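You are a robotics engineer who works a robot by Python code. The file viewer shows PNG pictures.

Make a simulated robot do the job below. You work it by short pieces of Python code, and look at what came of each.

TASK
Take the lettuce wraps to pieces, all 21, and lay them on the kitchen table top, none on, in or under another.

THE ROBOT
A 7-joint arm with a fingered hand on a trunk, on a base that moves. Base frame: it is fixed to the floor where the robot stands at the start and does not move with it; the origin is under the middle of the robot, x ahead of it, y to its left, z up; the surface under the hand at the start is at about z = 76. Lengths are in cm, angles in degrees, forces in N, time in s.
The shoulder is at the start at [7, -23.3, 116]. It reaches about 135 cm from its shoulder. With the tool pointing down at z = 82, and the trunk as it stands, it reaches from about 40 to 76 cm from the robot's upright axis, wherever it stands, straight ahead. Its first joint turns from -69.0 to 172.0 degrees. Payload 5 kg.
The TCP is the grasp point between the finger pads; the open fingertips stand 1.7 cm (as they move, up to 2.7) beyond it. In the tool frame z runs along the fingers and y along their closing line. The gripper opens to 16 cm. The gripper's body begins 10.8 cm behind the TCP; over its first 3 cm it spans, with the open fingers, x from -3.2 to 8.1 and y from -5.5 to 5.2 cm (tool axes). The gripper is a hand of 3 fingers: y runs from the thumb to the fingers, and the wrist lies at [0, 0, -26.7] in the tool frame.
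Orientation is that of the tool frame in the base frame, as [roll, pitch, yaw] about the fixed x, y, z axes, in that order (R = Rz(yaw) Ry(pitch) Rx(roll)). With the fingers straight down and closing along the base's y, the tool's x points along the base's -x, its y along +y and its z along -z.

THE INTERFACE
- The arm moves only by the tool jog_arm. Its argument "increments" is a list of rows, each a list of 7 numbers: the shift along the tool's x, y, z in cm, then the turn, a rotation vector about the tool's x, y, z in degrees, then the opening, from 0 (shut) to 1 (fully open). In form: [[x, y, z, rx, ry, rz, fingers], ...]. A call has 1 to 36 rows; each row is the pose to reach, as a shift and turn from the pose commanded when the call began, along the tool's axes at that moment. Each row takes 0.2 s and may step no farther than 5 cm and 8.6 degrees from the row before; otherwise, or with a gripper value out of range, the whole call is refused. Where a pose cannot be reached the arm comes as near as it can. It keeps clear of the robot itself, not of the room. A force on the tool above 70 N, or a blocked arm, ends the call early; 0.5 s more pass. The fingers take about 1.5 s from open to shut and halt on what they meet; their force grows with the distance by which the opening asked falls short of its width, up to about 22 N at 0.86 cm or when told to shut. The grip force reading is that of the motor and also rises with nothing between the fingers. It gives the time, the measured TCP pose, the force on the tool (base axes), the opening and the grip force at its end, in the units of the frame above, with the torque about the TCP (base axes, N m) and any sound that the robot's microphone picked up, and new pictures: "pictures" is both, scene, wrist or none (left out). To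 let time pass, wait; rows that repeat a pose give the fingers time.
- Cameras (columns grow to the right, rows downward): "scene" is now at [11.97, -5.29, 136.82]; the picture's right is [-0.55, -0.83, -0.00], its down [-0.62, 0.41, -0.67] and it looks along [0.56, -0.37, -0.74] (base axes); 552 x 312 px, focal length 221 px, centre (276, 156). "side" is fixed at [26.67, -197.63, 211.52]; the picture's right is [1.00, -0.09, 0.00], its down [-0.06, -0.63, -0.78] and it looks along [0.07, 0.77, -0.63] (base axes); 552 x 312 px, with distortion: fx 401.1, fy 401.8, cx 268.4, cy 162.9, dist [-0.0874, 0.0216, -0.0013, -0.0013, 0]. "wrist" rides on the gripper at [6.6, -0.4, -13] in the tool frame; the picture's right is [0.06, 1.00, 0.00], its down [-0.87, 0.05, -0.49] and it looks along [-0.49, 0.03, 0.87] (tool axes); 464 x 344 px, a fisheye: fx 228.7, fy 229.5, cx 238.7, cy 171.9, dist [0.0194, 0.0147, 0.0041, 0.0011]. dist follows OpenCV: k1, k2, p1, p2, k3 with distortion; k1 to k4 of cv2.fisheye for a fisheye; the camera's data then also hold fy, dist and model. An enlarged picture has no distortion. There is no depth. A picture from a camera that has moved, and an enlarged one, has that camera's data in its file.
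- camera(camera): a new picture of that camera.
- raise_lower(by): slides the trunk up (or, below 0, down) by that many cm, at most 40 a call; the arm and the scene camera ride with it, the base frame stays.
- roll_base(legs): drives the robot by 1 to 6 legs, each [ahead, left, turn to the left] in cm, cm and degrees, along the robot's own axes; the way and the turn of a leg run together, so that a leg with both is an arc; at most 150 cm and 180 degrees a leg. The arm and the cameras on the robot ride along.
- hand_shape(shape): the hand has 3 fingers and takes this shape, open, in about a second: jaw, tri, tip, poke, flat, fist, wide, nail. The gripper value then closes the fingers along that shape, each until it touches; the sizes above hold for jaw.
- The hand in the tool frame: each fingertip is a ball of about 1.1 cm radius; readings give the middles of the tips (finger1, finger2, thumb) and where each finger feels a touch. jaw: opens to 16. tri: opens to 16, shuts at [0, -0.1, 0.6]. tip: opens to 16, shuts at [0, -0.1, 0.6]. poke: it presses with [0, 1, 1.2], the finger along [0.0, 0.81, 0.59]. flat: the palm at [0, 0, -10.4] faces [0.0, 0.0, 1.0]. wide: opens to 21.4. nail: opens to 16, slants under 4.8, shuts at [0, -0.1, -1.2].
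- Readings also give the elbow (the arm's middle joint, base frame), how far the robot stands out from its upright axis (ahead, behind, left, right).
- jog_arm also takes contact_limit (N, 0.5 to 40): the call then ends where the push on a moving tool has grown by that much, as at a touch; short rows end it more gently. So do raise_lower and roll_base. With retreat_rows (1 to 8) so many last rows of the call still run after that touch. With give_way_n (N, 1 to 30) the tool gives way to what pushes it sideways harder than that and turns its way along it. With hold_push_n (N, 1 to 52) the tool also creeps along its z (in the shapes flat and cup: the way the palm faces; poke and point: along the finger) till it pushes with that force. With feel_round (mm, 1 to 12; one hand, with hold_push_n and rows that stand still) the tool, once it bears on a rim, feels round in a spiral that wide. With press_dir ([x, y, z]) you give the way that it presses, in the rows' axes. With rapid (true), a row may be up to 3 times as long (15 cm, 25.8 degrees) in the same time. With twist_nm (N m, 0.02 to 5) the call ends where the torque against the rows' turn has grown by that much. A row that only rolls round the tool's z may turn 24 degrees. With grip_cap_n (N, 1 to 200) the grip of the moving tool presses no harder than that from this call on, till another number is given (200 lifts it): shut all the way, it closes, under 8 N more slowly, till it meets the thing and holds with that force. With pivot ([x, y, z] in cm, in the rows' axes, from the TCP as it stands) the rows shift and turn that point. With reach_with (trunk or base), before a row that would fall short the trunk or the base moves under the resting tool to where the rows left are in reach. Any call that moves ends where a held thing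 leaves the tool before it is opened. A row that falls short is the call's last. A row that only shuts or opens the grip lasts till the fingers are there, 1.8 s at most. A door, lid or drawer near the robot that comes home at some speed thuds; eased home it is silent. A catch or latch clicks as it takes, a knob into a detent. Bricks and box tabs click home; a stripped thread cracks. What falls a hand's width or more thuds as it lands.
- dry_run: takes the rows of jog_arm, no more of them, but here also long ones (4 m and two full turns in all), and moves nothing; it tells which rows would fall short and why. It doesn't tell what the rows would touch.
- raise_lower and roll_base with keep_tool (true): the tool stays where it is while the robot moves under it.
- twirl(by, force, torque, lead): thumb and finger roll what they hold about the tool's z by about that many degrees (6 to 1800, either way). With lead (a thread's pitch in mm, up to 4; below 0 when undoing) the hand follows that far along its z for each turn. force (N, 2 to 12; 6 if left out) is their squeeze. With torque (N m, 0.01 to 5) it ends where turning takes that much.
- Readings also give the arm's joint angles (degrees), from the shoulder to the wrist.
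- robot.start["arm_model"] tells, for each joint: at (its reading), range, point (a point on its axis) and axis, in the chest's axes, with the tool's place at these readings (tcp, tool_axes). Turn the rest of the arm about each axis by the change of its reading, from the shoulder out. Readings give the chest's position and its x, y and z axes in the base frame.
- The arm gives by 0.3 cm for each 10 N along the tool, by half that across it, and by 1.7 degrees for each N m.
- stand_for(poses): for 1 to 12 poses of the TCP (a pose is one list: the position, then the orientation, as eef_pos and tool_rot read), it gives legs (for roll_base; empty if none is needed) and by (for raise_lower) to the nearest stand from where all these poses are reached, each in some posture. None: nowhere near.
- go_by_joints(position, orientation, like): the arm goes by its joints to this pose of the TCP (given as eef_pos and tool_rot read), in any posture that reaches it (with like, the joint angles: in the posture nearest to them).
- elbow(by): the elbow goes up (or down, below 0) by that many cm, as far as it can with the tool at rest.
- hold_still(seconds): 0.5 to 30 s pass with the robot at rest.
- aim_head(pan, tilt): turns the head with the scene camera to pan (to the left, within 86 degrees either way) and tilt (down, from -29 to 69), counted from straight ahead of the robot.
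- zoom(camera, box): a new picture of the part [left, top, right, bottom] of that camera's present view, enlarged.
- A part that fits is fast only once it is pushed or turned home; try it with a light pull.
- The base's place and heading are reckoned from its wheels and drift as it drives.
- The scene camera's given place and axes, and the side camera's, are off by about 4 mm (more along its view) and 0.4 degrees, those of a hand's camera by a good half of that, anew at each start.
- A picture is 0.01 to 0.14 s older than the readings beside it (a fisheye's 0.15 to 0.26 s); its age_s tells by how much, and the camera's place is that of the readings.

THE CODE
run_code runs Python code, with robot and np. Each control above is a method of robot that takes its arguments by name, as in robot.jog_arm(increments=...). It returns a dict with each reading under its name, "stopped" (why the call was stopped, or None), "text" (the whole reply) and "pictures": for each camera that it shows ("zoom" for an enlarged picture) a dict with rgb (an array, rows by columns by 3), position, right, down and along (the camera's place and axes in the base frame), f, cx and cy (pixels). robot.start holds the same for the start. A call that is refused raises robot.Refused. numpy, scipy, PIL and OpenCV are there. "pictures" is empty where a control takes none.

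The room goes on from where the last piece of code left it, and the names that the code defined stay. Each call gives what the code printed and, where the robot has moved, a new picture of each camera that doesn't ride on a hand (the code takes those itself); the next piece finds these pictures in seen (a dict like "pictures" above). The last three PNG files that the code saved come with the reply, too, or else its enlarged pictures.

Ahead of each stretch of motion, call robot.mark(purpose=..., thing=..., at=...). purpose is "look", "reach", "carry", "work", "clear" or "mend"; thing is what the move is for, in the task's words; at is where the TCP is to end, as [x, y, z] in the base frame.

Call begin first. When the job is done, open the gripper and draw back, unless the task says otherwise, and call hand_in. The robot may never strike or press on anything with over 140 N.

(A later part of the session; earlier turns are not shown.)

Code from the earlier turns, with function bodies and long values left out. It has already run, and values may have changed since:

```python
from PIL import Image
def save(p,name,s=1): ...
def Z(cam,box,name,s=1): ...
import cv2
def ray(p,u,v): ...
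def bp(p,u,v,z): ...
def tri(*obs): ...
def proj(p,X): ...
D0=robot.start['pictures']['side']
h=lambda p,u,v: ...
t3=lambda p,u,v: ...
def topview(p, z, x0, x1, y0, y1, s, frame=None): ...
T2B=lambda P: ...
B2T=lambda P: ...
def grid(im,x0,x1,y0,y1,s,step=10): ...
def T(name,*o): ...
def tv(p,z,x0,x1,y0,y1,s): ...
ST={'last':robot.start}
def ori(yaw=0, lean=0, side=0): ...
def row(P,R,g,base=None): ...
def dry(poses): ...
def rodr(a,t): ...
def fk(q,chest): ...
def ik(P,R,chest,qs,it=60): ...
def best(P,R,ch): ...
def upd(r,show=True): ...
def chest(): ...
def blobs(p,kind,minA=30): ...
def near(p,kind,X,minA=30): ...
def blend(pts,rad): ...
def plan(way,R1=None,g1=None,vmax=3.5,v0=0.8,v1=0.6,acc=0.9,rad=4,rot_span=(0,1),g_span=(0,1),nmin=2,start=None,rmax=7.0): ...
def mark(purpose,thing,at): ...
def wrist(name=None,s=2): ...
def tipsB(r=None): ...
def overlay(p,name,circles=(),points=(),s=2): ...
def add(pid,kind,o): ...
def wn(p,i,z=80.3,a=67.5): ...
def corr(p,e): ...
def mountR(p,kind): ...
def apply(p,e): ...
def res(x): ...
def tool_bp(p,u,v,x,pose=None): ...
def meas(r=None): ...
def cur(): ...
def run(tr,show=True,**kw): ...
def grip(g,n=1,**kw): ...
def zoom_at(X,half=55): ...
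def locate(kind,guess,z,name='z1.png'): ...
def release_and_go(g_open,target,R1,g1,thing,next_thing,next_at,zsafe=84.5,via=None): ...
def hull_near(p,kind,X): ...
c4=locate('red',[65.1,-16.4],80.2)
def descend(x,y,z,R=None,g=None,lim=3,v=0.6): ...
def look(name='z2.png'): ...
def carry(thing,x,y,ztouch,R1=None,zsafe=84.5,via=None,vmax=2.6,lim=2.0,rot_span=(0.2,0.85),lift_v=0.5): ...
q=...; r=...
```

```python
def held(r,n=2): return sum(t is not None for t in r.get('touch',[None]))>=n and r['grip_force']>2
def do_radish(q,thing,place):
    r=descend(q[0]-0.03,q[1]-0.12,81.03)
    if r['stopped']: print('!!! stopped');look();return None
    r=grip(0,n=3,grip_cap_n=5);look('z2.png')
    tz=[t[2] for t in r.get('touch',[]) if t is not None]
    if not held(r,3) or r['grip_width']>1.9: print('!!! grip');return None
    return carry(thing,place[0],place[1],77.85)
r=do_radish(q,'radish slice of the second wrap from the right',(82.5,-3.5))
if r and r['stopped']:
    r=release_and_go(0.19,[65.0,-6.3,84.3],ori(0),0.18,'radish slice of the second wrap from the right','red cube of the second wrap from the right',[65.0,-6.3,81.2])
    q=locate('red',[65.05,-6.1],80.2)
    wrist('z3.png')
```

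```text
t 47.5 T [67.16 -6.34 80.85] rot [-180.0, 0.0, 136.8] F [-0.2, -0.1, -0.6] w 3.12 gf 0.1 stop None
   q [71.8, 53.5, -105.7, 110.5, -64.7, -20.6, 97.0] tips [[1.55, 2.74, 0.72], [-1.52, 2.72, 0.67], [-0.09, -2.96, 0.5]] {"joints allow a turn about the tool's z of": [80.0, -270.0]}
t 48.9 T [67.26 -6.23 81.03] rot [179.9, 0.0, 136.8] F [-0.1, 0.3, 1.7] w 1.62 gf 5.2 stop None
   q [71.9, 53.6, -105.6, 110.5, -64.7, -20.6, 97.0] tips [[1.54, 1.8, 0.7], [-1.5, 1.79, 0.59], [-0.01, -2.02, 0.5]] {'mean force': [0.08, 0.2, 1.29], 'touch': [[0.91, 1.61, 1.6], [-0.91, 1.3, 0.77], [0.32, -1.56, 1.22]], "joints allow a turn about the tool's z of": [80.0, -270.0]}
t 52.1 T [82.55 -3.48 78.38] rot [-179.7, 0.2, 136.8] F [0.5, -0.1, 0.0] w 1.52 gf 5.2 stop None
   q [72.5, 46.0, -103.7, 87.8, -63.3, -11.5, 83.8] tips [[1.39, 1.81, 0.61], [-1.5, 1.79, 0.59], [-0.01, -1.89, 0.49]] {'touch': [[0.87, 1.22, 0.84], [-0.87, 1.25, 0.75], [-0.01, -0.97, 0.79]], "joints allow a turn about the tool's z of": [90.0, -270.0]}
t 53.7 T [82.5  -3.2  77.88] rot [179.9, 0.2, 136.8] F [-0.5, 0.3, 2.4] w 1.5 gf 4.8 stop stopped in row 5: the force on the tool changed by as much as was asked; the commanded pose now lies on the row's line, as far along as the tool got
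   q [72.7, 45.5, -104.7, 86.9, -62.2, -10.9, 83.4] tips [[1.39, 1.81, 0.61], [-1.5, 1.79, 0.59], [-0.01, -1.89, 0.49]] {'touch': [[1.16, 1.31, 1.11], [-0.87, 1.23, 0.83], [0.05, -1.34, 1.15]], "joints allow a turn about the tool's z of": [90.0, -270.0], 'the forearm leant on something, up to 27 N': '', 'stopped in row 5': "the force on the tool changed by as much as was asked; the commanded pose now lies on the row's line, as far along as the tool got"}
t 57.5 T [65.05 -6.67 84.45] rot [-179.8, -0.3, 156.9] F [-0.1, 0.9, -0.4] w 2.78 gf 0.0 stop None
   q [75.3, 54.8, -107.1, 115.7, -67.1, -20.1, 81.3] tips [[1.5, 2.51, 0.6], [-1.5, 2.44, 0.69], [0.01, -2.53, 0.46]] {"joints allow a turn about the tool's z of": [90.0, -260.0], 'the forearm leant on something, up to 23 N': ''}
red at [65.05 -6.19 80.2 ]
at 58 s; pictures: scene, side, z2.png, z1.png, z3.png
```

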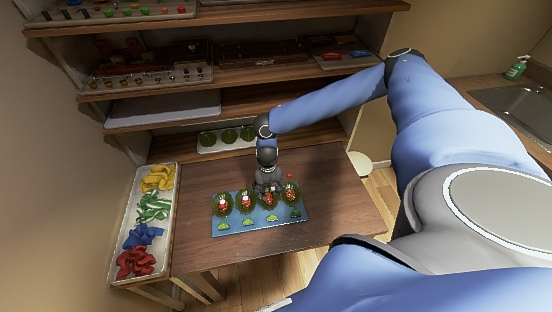

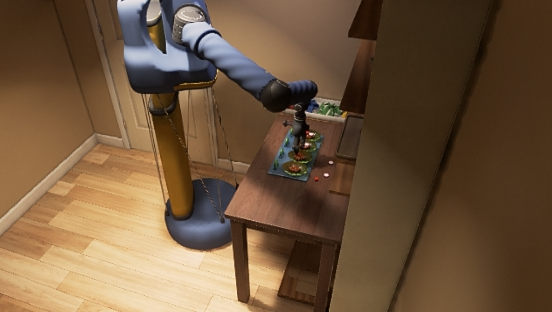

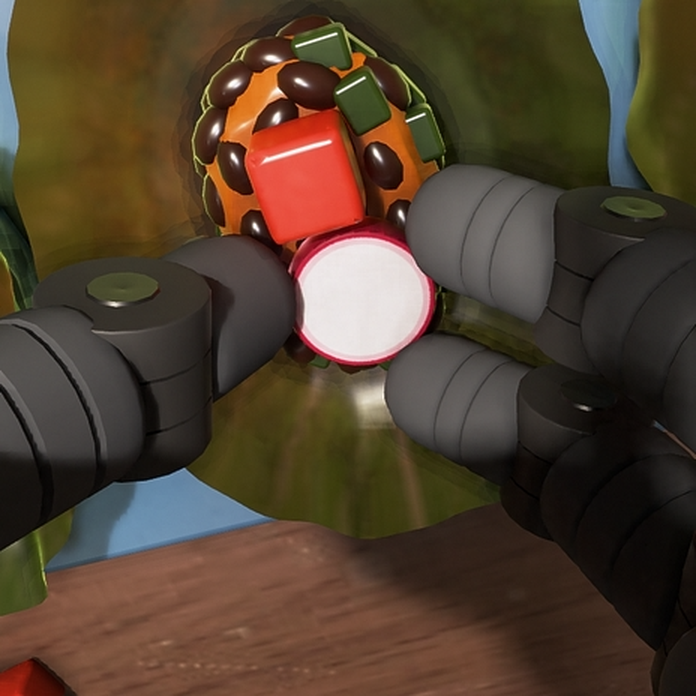

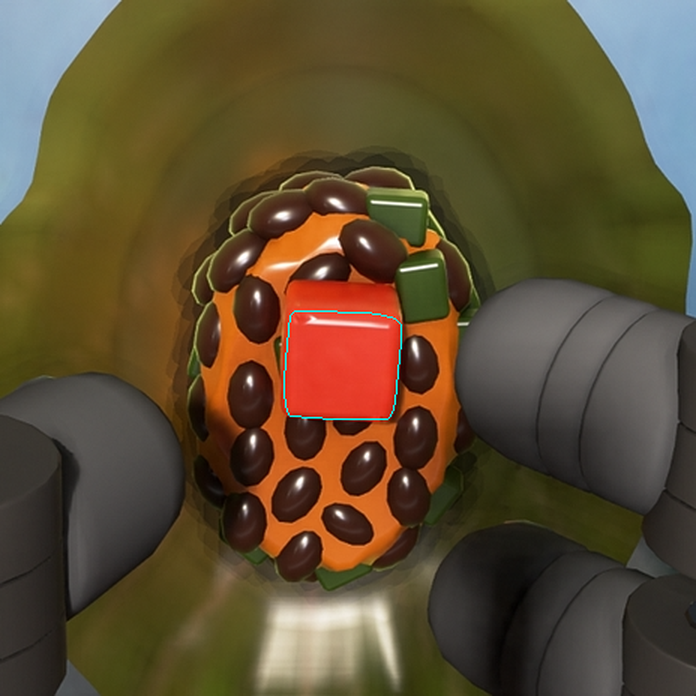

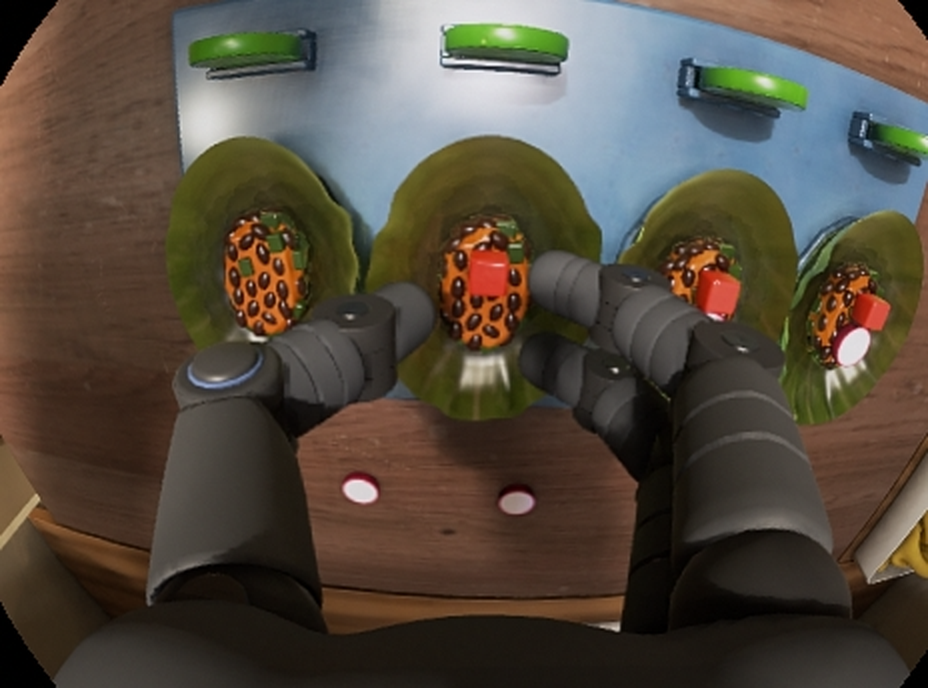

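```python
for q_ in ([72.7,45.5,-104.7,86.9,-62.2,-10.9,83.4],[73.2,54.2,-106.8,90.2,-59.8,-10.4,78.2]):
    p,R,pts,ax=fk(np.array(q_),chest());print(B2T(p));print(B2T(pts[3:]))
zsA=Z('scene',[90,60,330,150],'z1.png',2)
zdA=Z('side',[300,80,400,210],'z2.png',2)
Snow=robot.camera(camera='scene')['pictures']['scene'];Dnow=robot.camera(camera='side')['pictures']['side']
a=np.asarray(D0['rgb'])[90:210,310:390];b=np.asarray(Dnow['rgb'])[90:210,310:390]
Image.fromarray(np.hstack([a,b]).astype(np.uint8)).resize((160*7,120*7),Image.LANCZOS).save('z3.png')
```

```text
[82.51 -2.93 77.94]
[[ 67.25 -37.14 134.07]
 [ 83.95  -3.57 113.87]
 [ 82.4   -2.82 104.61]
 [ 82.41  -2.84  99.11]]
[ 82.28 -13.49  78.19]
[[ 64.23 -44.9  136.1 ]
 [ 83.56 -13.94 114.15]
 [ 82.16 -13.16 104.86]
 [ 82.18 -13.23  99.36]]
at 58 s; pictures: z1.png, z2.png, z3.png
```

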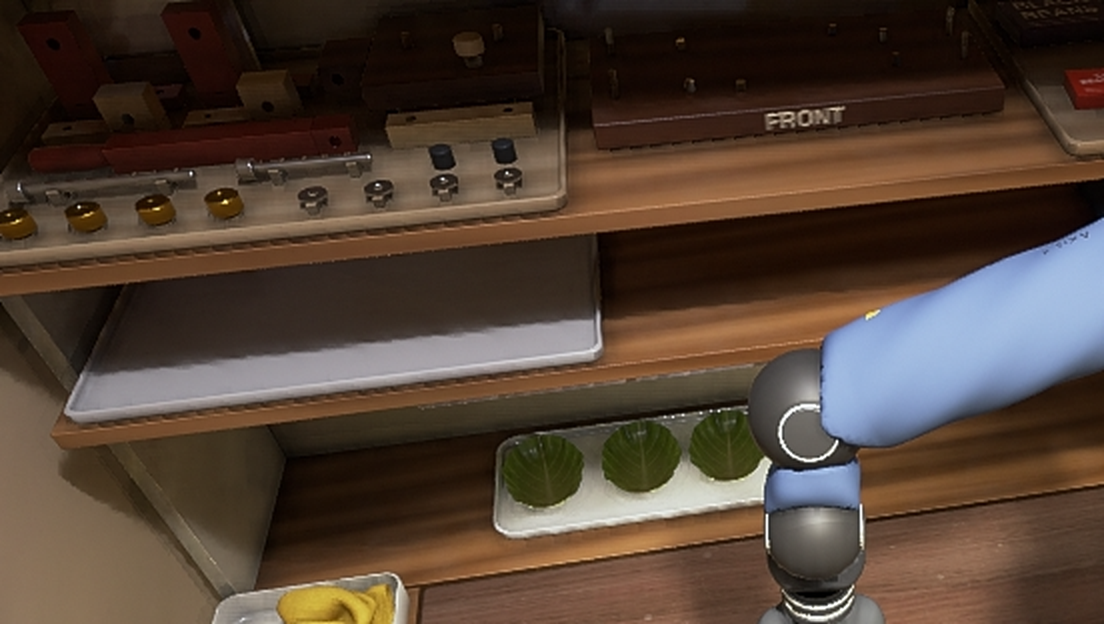

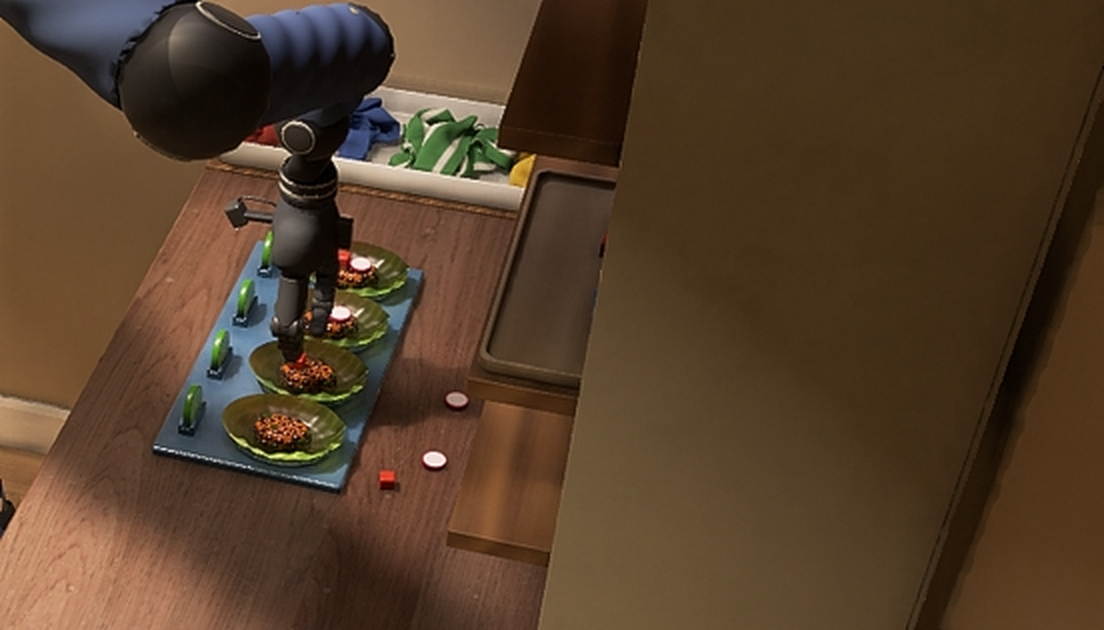

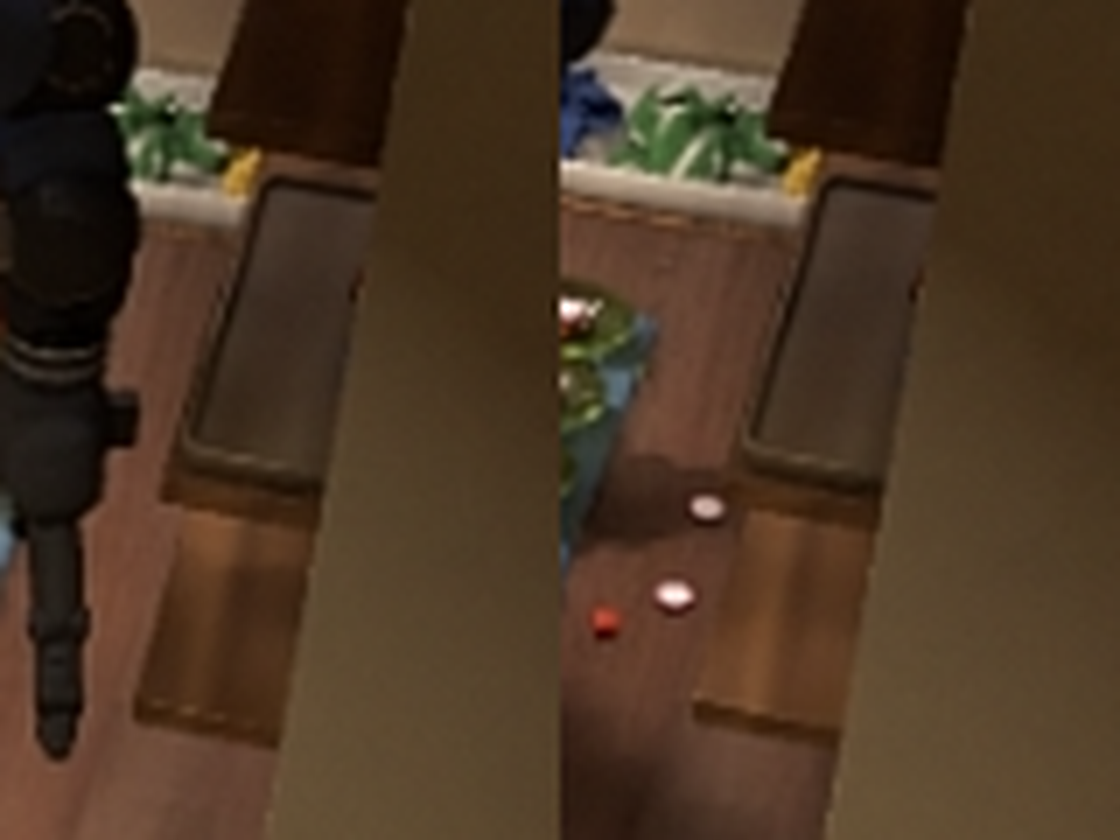

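```python
def wrist_a(P,R):
    q_,e,er,m,pts=ik(T2B(P),R,chest(),ST['last']['joint angles'],30);return B2T(pts[4]),B2T(pts[3]),round(e,2),round(m)
for P in ([78.2,-8.7,78],[78.2,2.5,78],[78.2,20.5,78],[74,28,79],[50,28,79]): print(P,wrist_a(P,ori()))
def leant(r): return any('leant' in k for k in r)
def do_cube(q,thing,place):
    r=descend(q[0],q[1]-0.15,81.2)
    if r['stopped']: print('!!! stopped');look();return None
    r=grip(0,n=3,grip_cap_n=5);look('z2.png')
    if not held(r,3) or r['grip_width']>1.3: print('!!! grip');return None
    return carry(thing,place[0],place[1],78.0)
r=do_cube(q-[0.2,0,0],'red cube of the second wrap from the right',(78.0,-8.7))
if r and r['stopped'] and not leant(r):
    r=release_and_go(0.17,[67.3,4.1,84.3],ori(-20),0.21,'red cube of the second wrap from the right','radish slice of the third wrap from the right',[67.3,4.15,81.05])
    q=locate('white',[67.35,4.3],80.15)
    wrist('z3.png')
```

```text
[78.2, -8.7, 78] (array([ 80.31,  -9.78, 113.8 ]), array([ 64.13, -43.85, 133.57]), np.float64(0.0), 21)
[78.2, 2.5, 78] (array([ 80.26,   1.76, 113.84]), array([ 67.93, -34.23, 132.98]), np.float64(0.0), 20)
[78.2, 20.5, 78] (array([ 79.65,  20.17, 113.98]), array([ 70.14, -16.98, 132.51]), np.float64(0.0), 19)
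[74, 28, 79] (array([ 75.35,  27.85, 115.  ]), array([ 69.72, -10.26, 133.15]), np.float64(0.0), 19)
[50, 28, 79] (array([ 52.96,  29.12, 114.55]), array([ 68.64,  -6.51, 131.81]), np.float64(0.0), 18)
t 59.5 T [64.91 -6.43 81.21] rot [-179.9, -0.4, 156.9] F [0.7, -0.4, -0.4] w 2.78 gf 0.0 stop None
   q [72.9, 53.5, -108.2, 113.1, -64.0, -21.4, 79.4] tips [[1.5, 2.51, 0.6], [-1.5, 2.44, 0.69], [0.01, -2.53, 0.46]] {"joints allow a turn about the tool's z of": [90.0, -260.0]}
t 61.1 T [64.99 -6.45 81.26] rot [-179.8, -0.4, 156.8] F [-0.3, -0.2, 1.1] w 0.86 gf 2.7 stop None
   q [73.0, 53.6, -108.2, 113.1, -64.1, -21.4, 79.4] tips [[1.54, 0.93, 0.47], [-1.44, 2.12, 0.55], [-0.03, -1.36, 0.53]] {'mean force': [-0.14, 0.23, 0.78], 'touch': [None, [-1.49, 1.93, 1.75], [-0.7, -1.48, 1.72]], "joints allow a turn about the tool's z of": [90.0, -260.0]}
!!! grip
at 61 s; pictures: scene, side, z2.png
```

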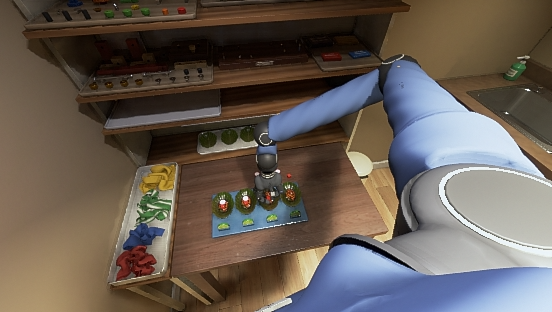

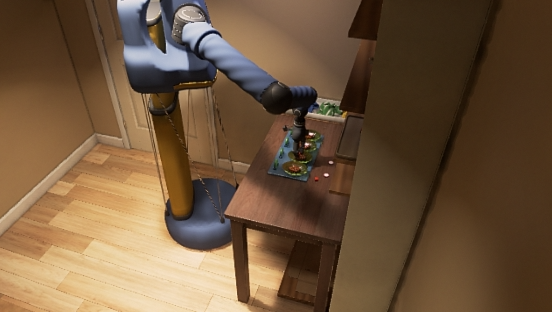

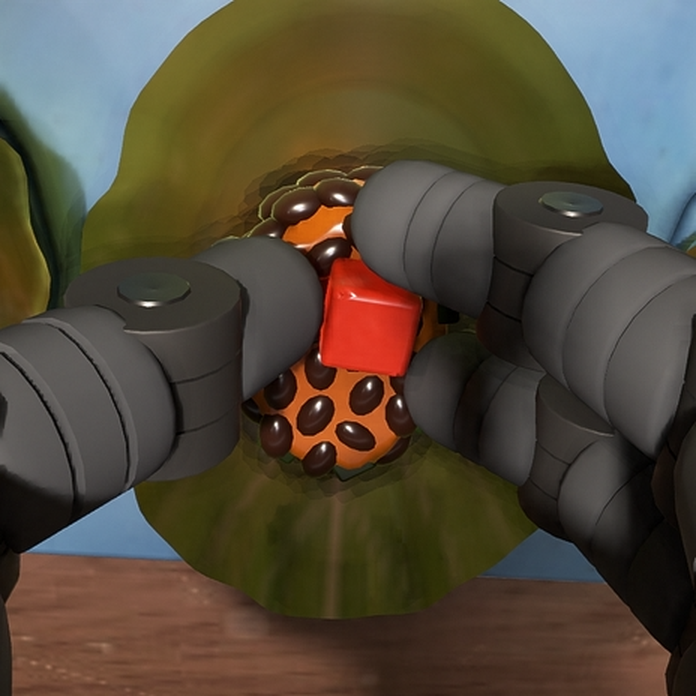

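```python
mark('mend','red cube of the second wrap from the right',[65.15,-6.35,81.45])
P0,R0=cur();print(B2T(P0));P=T2B([65.12,-6.35,81.45])
r=run([(P0+[0,0,0.1],R0,0.16),(P,ori(),0.16),(P,ori(),0.16)])
r=grip(0,n=3,grip_cap_n=5);look('z2.png')
```

```text
[64.87 -6.37 81.2 ]
t 62.5 T [65.09 -6.42 81.57] rot [-179.8, -0.4, 156.9] F [-0.4, 0.8, -0.3] w 2.6 gf 0.0 stop None
   q [73.1, 53.6, -108.0, 113.0, -64.3, -21.1, 79.3] tips [[1.47, 2.31, 0.6], [-1.49, 2.32, 0.59], [0.02, -2.51, 0.51]] {"joints allow a turn about the tool's z of": [90.0, -260.0]}
t 64.1 T [65.09 -6.42 81.58] rot [-179.8, -0.4, 156.9] F [0.3, 0.0, 1.0] w 0.64 gf 3.1 stop None
   q [73.1, 53.6, -108.0, 113.0, -64.3, -21.2, 79.3] tips [[1.44, 0.9, 0.65], [-1.54, 1.54, 0.68], [0.0, -1.68, 0.58]] {'mean force': [-0.02, 0.12, 0.32], 'touch': [[0.57, 0.63, 0.58], [-1.17, 0.75, 0.6], [-0.31, -0.75, 0.42]], "joints allow a turn about the tool's z of": [90.0, -260.0]}
at 64 s; pictures: scene, side, z2.png
```

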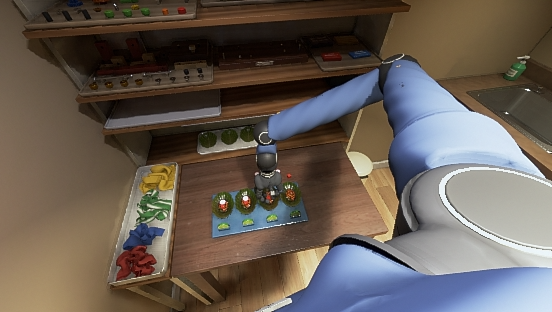

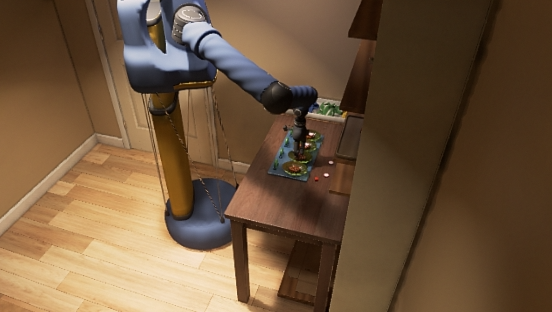

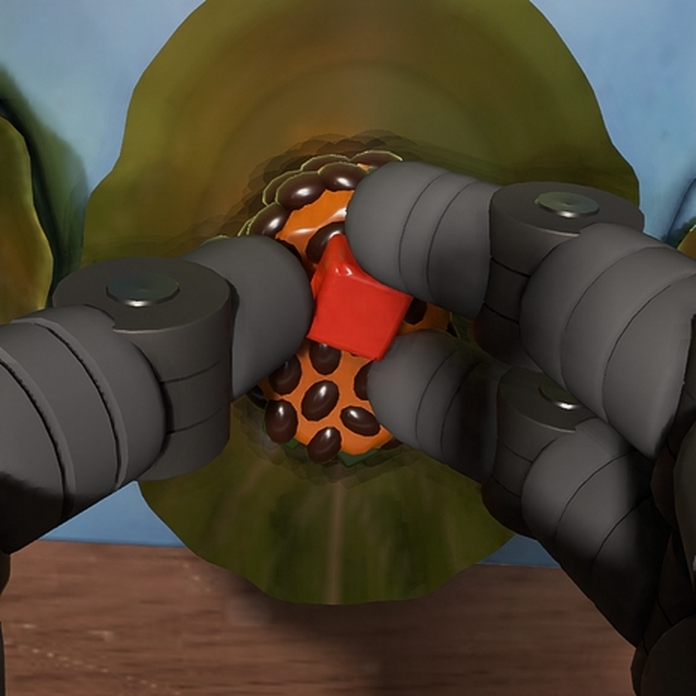

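```python
r=carry('red cube of the second wrap from the right',78.0,-8.7,78.25)
look('z2.png')
if r and r['stopped'] and not leant(r):
    r=release_and_go(0.17,[67.3,4.1,84.3],ori(-20),0.21,'red cube of the second wrap from the right','radish slice of the third wrap from the right',[67.3,4.15,81.1])
    q=locate('white',[67.35,4.3],80.25)
    wrist('z3.png')
```

```text
t 67.2 T [77.98 -8.92 78.81] rot [-179.8, -0.1, 156.9] F [-1.2, -0.4, -0.7] w 0.48 gf 3.9 stop None
   q [73.6, 52.5, -106.7, 96.6, -61.6, -13.5, 65.5] tips [[1.44, 0.9, 0.65], [-1.47, 1.3, 0.59], [0.0, -1.68, 0.58]] {'touch': [[0.62, 0.61, 0.64], [-1.1, 0.7, 0.7], [-0.35, -0.7, 0.5]], "joints allow a turn about the tool's z of": [110.0, -250.0]}
t 69.0 T [78.04 -8.9  77.91] rot [-179.8, 0.0, 156.9] F [0.2, 0.0, -0.1] w 0.67 gf 4.0 stop stopped in row 6: the force on the tool changed by as much as was asked; the commanded pose now lies on the row's line, as far along as the tool got
   q [72.8, 52.1, -106.6, 95.6, -60.9, -13.7, 64.8] tips [[1.44, 0.9, 0.65], [-1.47, 1.3, 0.59], [0.0, -1.68, 0.58]] {'touch': [[0.59, 0.6, 0.56], [-1.09, 0.67, 0.61], [-0.33, -0.73, 0.62]], "joints allow a turn about the tool's z of": [110.0, -250.0], 'stopped in row 6': "the force on the tool changed by as much as was asked; the commanded pose now lies on the row's line, as far along as the tool got"}
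t 73.0 T [67.45  4.2  84.34] rot [179.7, 0.0, 136.5] F [-0.4, -0.5, 0.1] w 3.26 gf 0.1 stop None
   q [73.6, 44.1, -102.4, 108.5, -70.4, -19.0, 105.7] tips [[1.58, 2.8, 0.71], [-1.51, 2.79, 0.73], [-0.01, -2.92, 0.52]] {"joints allow a turn about the tool's z of": [70.0, -290.0]}
white at [67.22  4.22 80.25]
at 73 s; pictures: scene, side, z2.png, z1.png, z3.png
```

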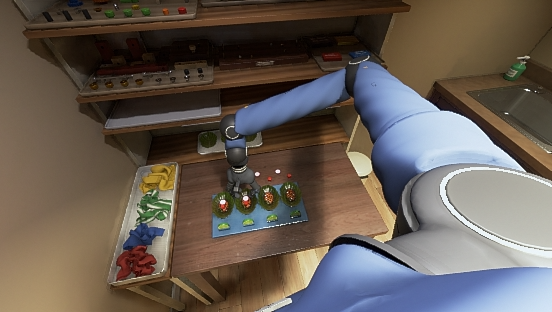

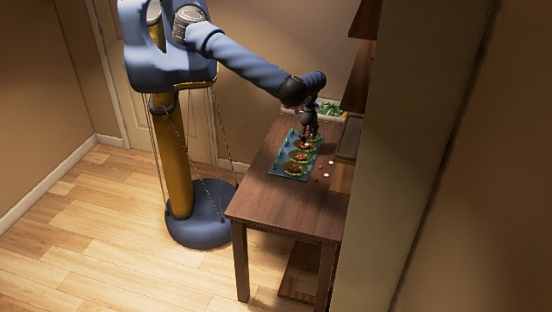

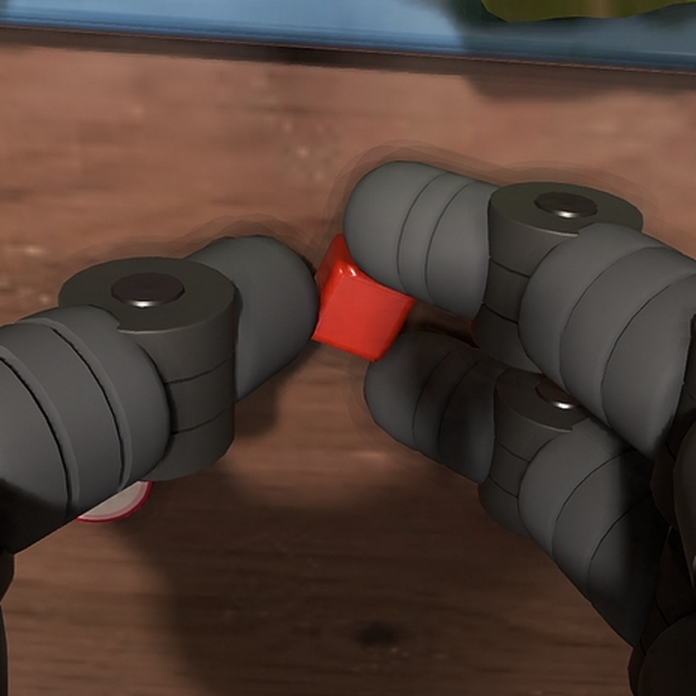

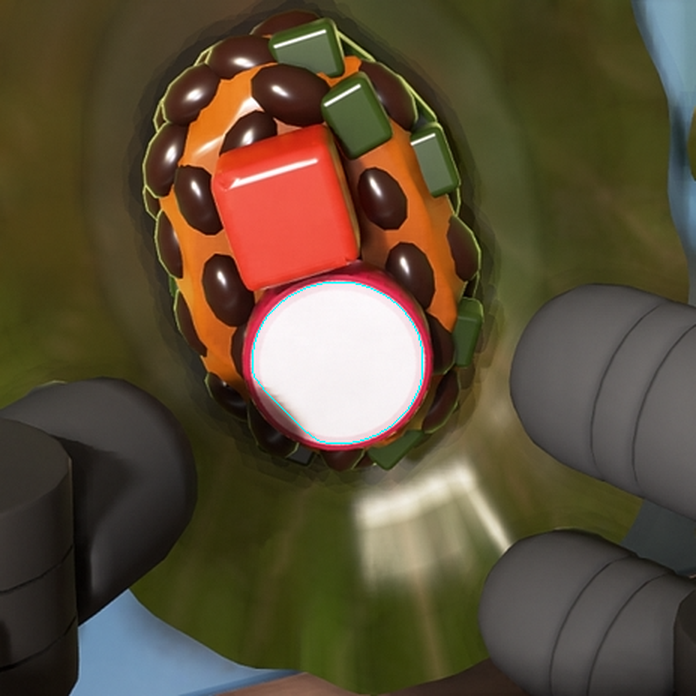

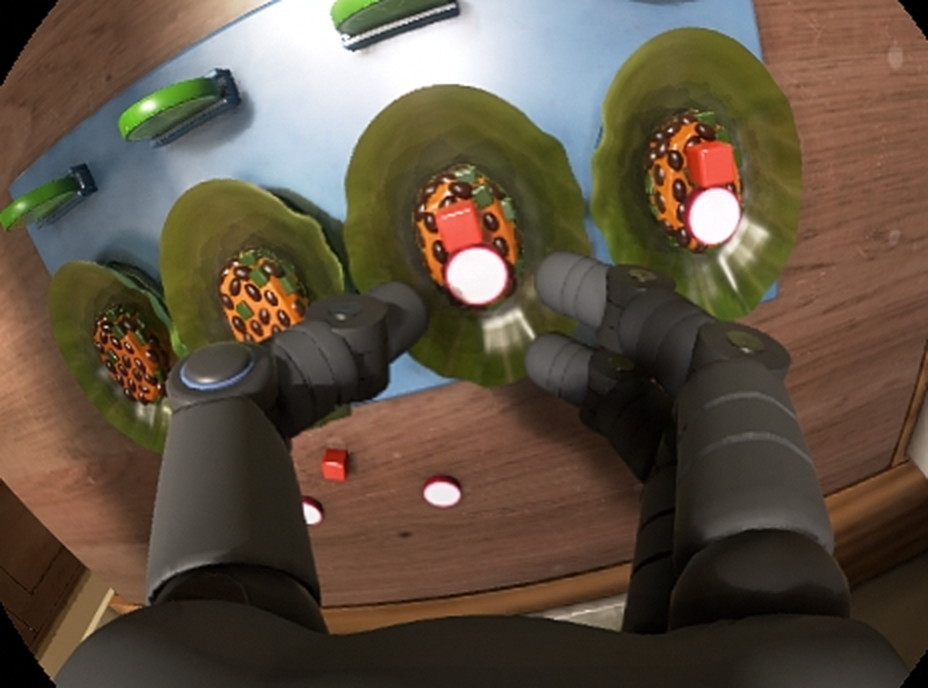

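```python
def do_radish(q,thing,place,z=81.13):
    r=descend(q[0]+0.03,q[1]-0.12,z)
    if r['stopped']: print('!!! stopped');look();return None
    r=grip(0,n=3,grip_cap_n=5);look('z2.png')
    if not held(r,3) or r['grip_width']>1.8 or r['grip_width']<1.1: print('!!! grip');return None
    return carry(thing,place[0],place[1],77.85)
r=do_radish(q,'radish slice of the third wrap from the right',(78.2,2.5))
if r and r['stopped'] and not leant(r):
    r=release_and_go(0.19,[65.0,4.05,84.3],ori(0),0.17,'radish slice of the third wrap from the right','red cube of the third wrap from the right',[65.0,4.05,81.4])
    q=locate('red',[65.05,4.25],80.2)
    wrist('z3.png')
```

```text
t 74.6 T [67.18  4.22 81.2 ] rot [179.7, 0.0, 136.5] F [-0.6, 0.0, -0.7] w 3.26 gf 0.0 stop None
   q [71.2, 43.4, -102.8, 106.2, -68.4, -20.4, 103.8] tips [[1.58, 2.8, 0.71], [-1.51, 2.79, 0.73], [-0.01, -2.92, 0.52]] {"joints allow a turn about the tool's z of": [70.0, -280.0]}
t 76.2 T [67.2   4.29 81.26] rot [179.7, 0.0, 136.5] F [-0.9, -1.0, 1.7] w 1.44 gf 4.9 stop None
   q [71.3, 43.4, -102.7, 106.3, -68.4, -20.4, 103.9] tips [[1.51, 1.48, 0.63], [-1.56, 1.64, 0.66], [0.03, -1.78, 0.39]] {'mean force': [-0.26, -0.01, 0.83], 'touch': [[0.91, 1.1, 1.05], [-1.02, 1.25, 1.06], [0.13, -1.45, 1.4]], "joints allow a turn about the tool's z of": [70.0, -280.0]}
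t 77.5 T [67.26  4.34 82.88] rot [179.5, 0.1, 136.6] F [-0.1, 0.2, -0.1] w 0.0 gf 1.1 stop stopped in row 4: the held thing left the tool; the commanded pose is now the measured one
   q [73.1, 43.7, -103.1, 107.7, -69.3, -19.5, 105.2] tips [[1.56, 0.83, 0.73], [-1.52, 1.07, 0.71], [0.05, -1.24, 0.49]] {"joints allow a turn about the tool's z of": [70.0, -280.0], 'stopped in row 4': 'the held thing left the tool; the commanded pose is now the measured one'}
!!! check
at 78 s; pictures: scene, side, z2.png
```

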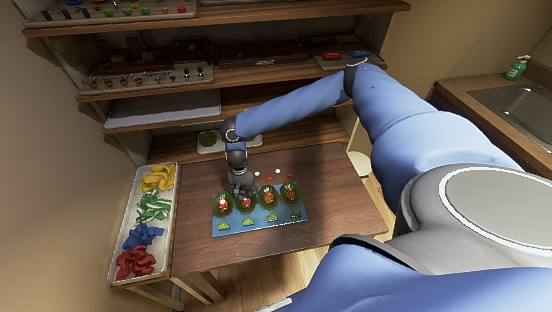

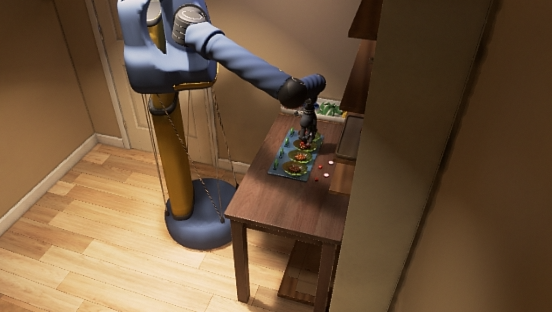

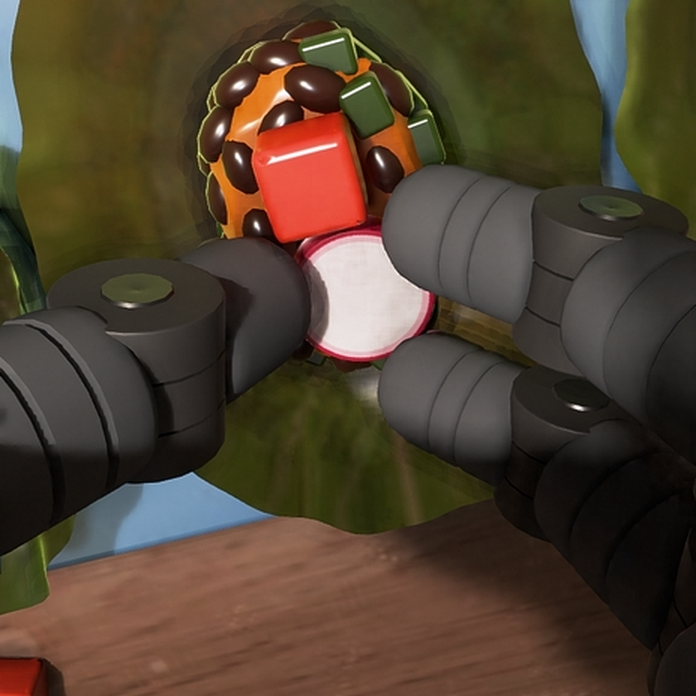

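```python
mark('mend','radish slice of the third wrap from the right',[67.25,4.15,80.95])
r=grip(0.21)
q=locate('white',[67.3,4.25],80.2)
wrist('z3.png');Z('scene',[230,180,265,215],'z2.png',2);
```

```text
t 78.5 T [67.24  4.32 82.88] rot [179.5, 0.1, 136.6] F [-1.2, -0.1, 0.2] w 3.37 gf 0.1 stop None
   q [73.1, 43.8, -103.1, 107.7, -69.3, -19.5, 105.2] tips [[1.48, 2.69, 0.65], [-1.5, 2.7, 0.56], [0.01, -2.91, 0.45]] {'mean force': [0.0, -0.15, 0.04], "joints allow a turn about the tool's z of": [70.0, -280.0]}
white at [67.37  4.34 80.2 ]
at 79 s; pictures: scene, side, z1.png, z3.png, z2.png
```

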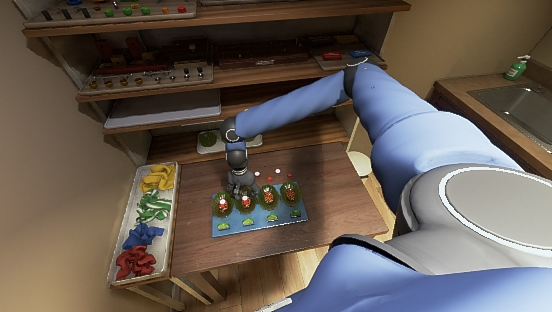

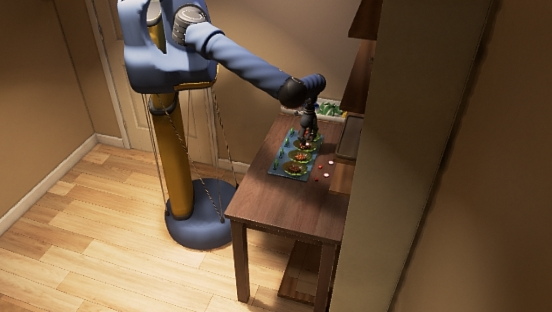

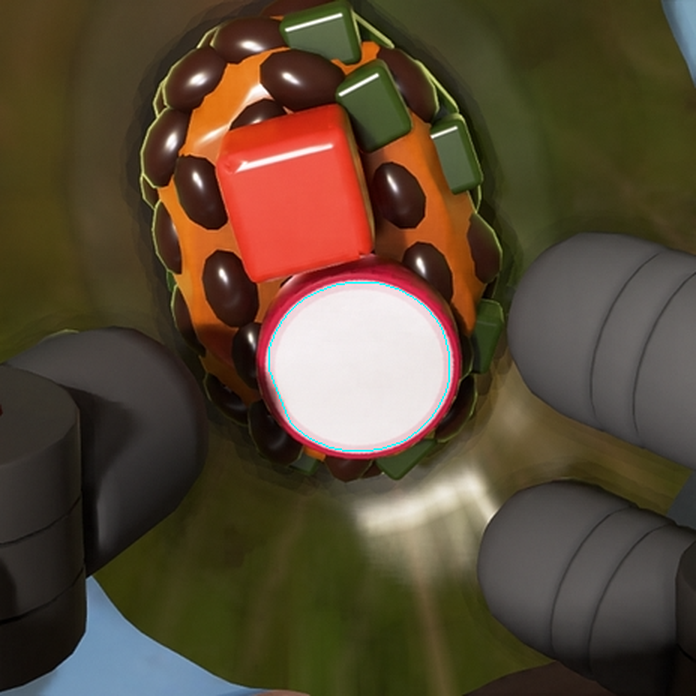

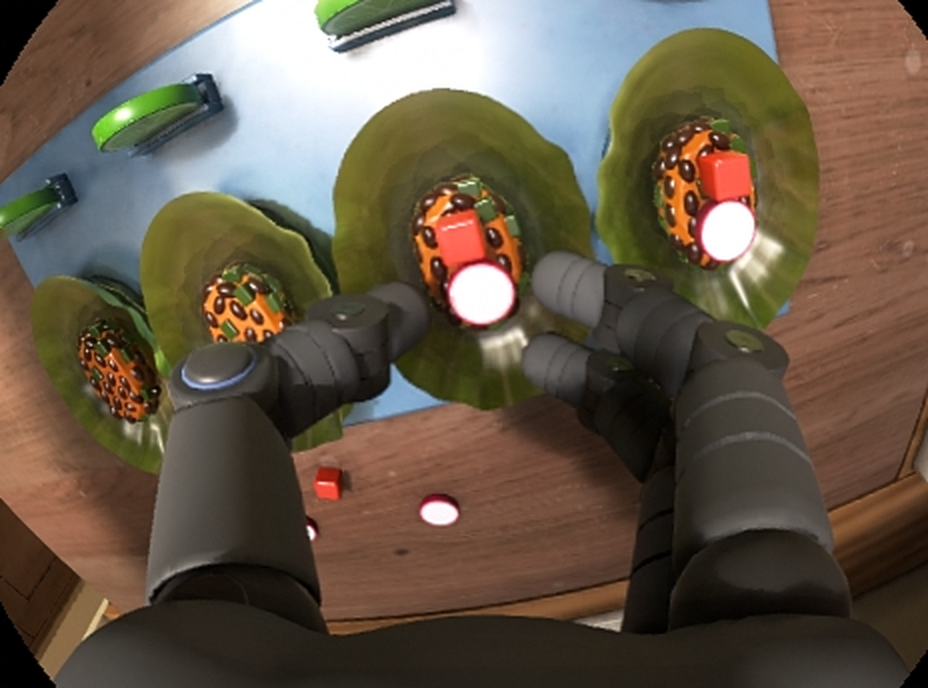

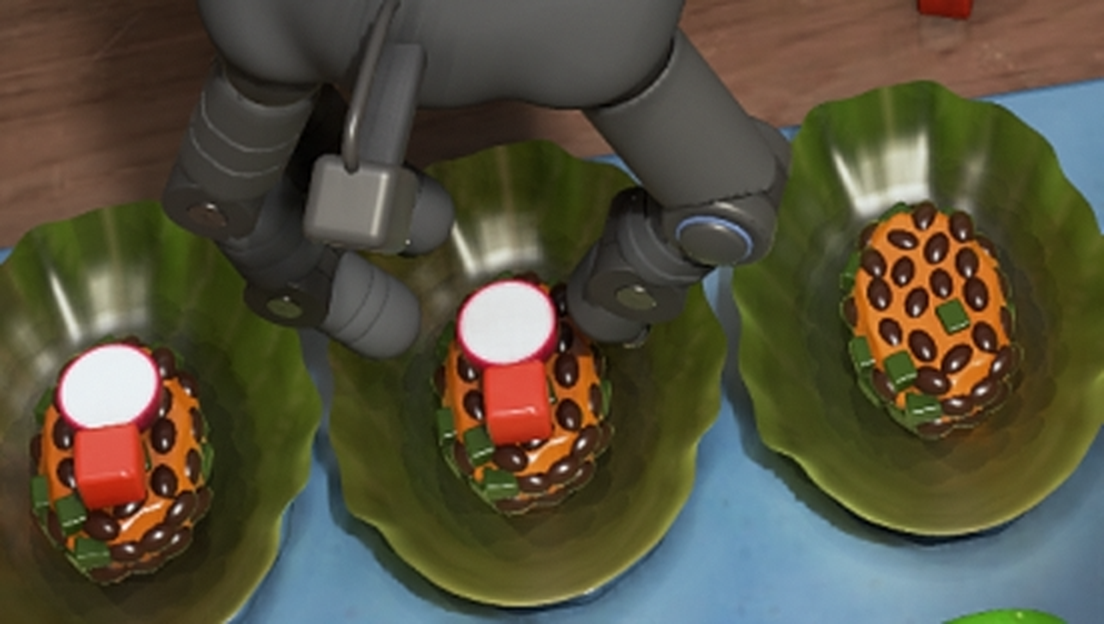

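```python
def do_radish(q,thing,place,z=80.92):
    r=descend(q[0]+0.03,q[1]-0.12,z)
    if r['stopped']: print('!!! stopped');look();return None
    r=grip(0,n=3,grip_cap_n=5);look('z2.png')
    if not held(r,3) or r['grip_width']>1.85 or r['grip_width']<1.1: print('!!! grip');return None
    return carry(thing,place[0],place[1],77.85)
r=do_radish(q,'radish slice of the third wrap from the right',(78.2,2.5))
if r and r['stopped'] and not leant(r):
    r=release_and_go(0.19,[65.0,4.05,84.3],ori(0),0.17,'radish slice of the third wrap from the right','red cube of the third wrap from the right',[65.0,4.05,81.35])
    q=locate('red',[65.05,4.25],80.2)
    wrist('z3.png')
```

```text
t 79.7 T [67.36  4.18 80.83] rot [179.7, 0.0, 136.6] F [0.2, 0.0, -0.2] w 3.38 gf 0.1 stop None
   q [71.6, 43.3, -103.3, 106.1, -68.0, -20.2, 103.8] tips [[1.48, 2.69, 0.65], [-1.5, 2.7, 0.56], [0.01, -2.91, 0.45]] {"joints allow a turn about the tool's z of": [70.0, -280.0]}
t 81.2 T [67.37  4.31 80.96] rot [179.6, 0.0, 136.6] F [1.4, -0.3, 2.5] w 1.82 gf 4.5 stop None
   q [71.7, 43.4, -103.3, 106.1, -68.0, -20.2, 103.8] tips [[1.53, 1.94, 0.58], [-1.48, 1.65, 0.6], [-0.01, -2.13, 0.56]] {'mean force': [0.36, -0.03, 1.19], 'touch': [[0.92, 1.47, 1.38], [-0.88, 1.2, 1.12], [0.17, -1.33, 1.07]], "joints allow a turn about the tool's z of": [70.0, -280.0]}
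t 84.1 T [78.09  2.53 78.33] rot [179.7, 0.0, 136.6] F [0.3, -0.3, 0.9] w 1.79 gf 2.9 stop None
   q [71.5, 42.7, -102.4, 91.8, -64.8, -14.6, 90.8] tips [[1.46, 1.86, 0.63], [-1.48, 1.65, 0.6], [-0.01, -2.13, 0.56]] {'touch': [[0.93, 1.22, 0.74], [-0.81, 1.02, 0.78], [-0.02, -1.09, 0.75]], "joints allow a turn about the tool's z of": [90.0, -280.0]}
t 85.4 T [78.07  2.42 77.88] rot [179.6, 0.0, 136.6] F [-0.4, -0.8, -0.2] w 1.79 gf 4.0 stop stopped in row 4: the force on the tool changed by as much as was asked; the commanded pose now lies on the row's line, as far along as the tool got
   q [71.1, 42.6, -102.4, 91.3, -64.5, -14.7, 90.3] tips [[1.46, 1.86, 0.63], [-1.48, 1.65, 0.6], [0.05, -2.01, 0.4]] {'touch': [[1.0, 1.19, 0.76], [-0.88, 1.0, 0.76], [0.02, -1.02, 0.71]], "joints allow a turn about the tool's z of": [90.0, -270.0], 'stopped in row 4': "the force on the tool changed by as much as was asked; the commanded pose now lies on the row's line, as far along as the tool got"}
t 88.8 T [65.1   4.01 84.35] rot [179.7, 0.0, 156.4] F [-0.1, 0.7, 0.1] w 2.81 gf 0.0 stop None
   q [74.2, 44.1, -104.1, 111.2, -70.1, -19.9, 88.7] tips [[1.49, 2.39, 0.53], [-1.5, 2.32, 0.6], [-0.03, -2.62, 0.54]] {"joints allow a turn about the tool's z of": [80.0, -270.0]}
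red at [65.06  4.55 80.2 ]
at 89 s; pictures: scene, side, z2.png, z1.png, z3.png
```

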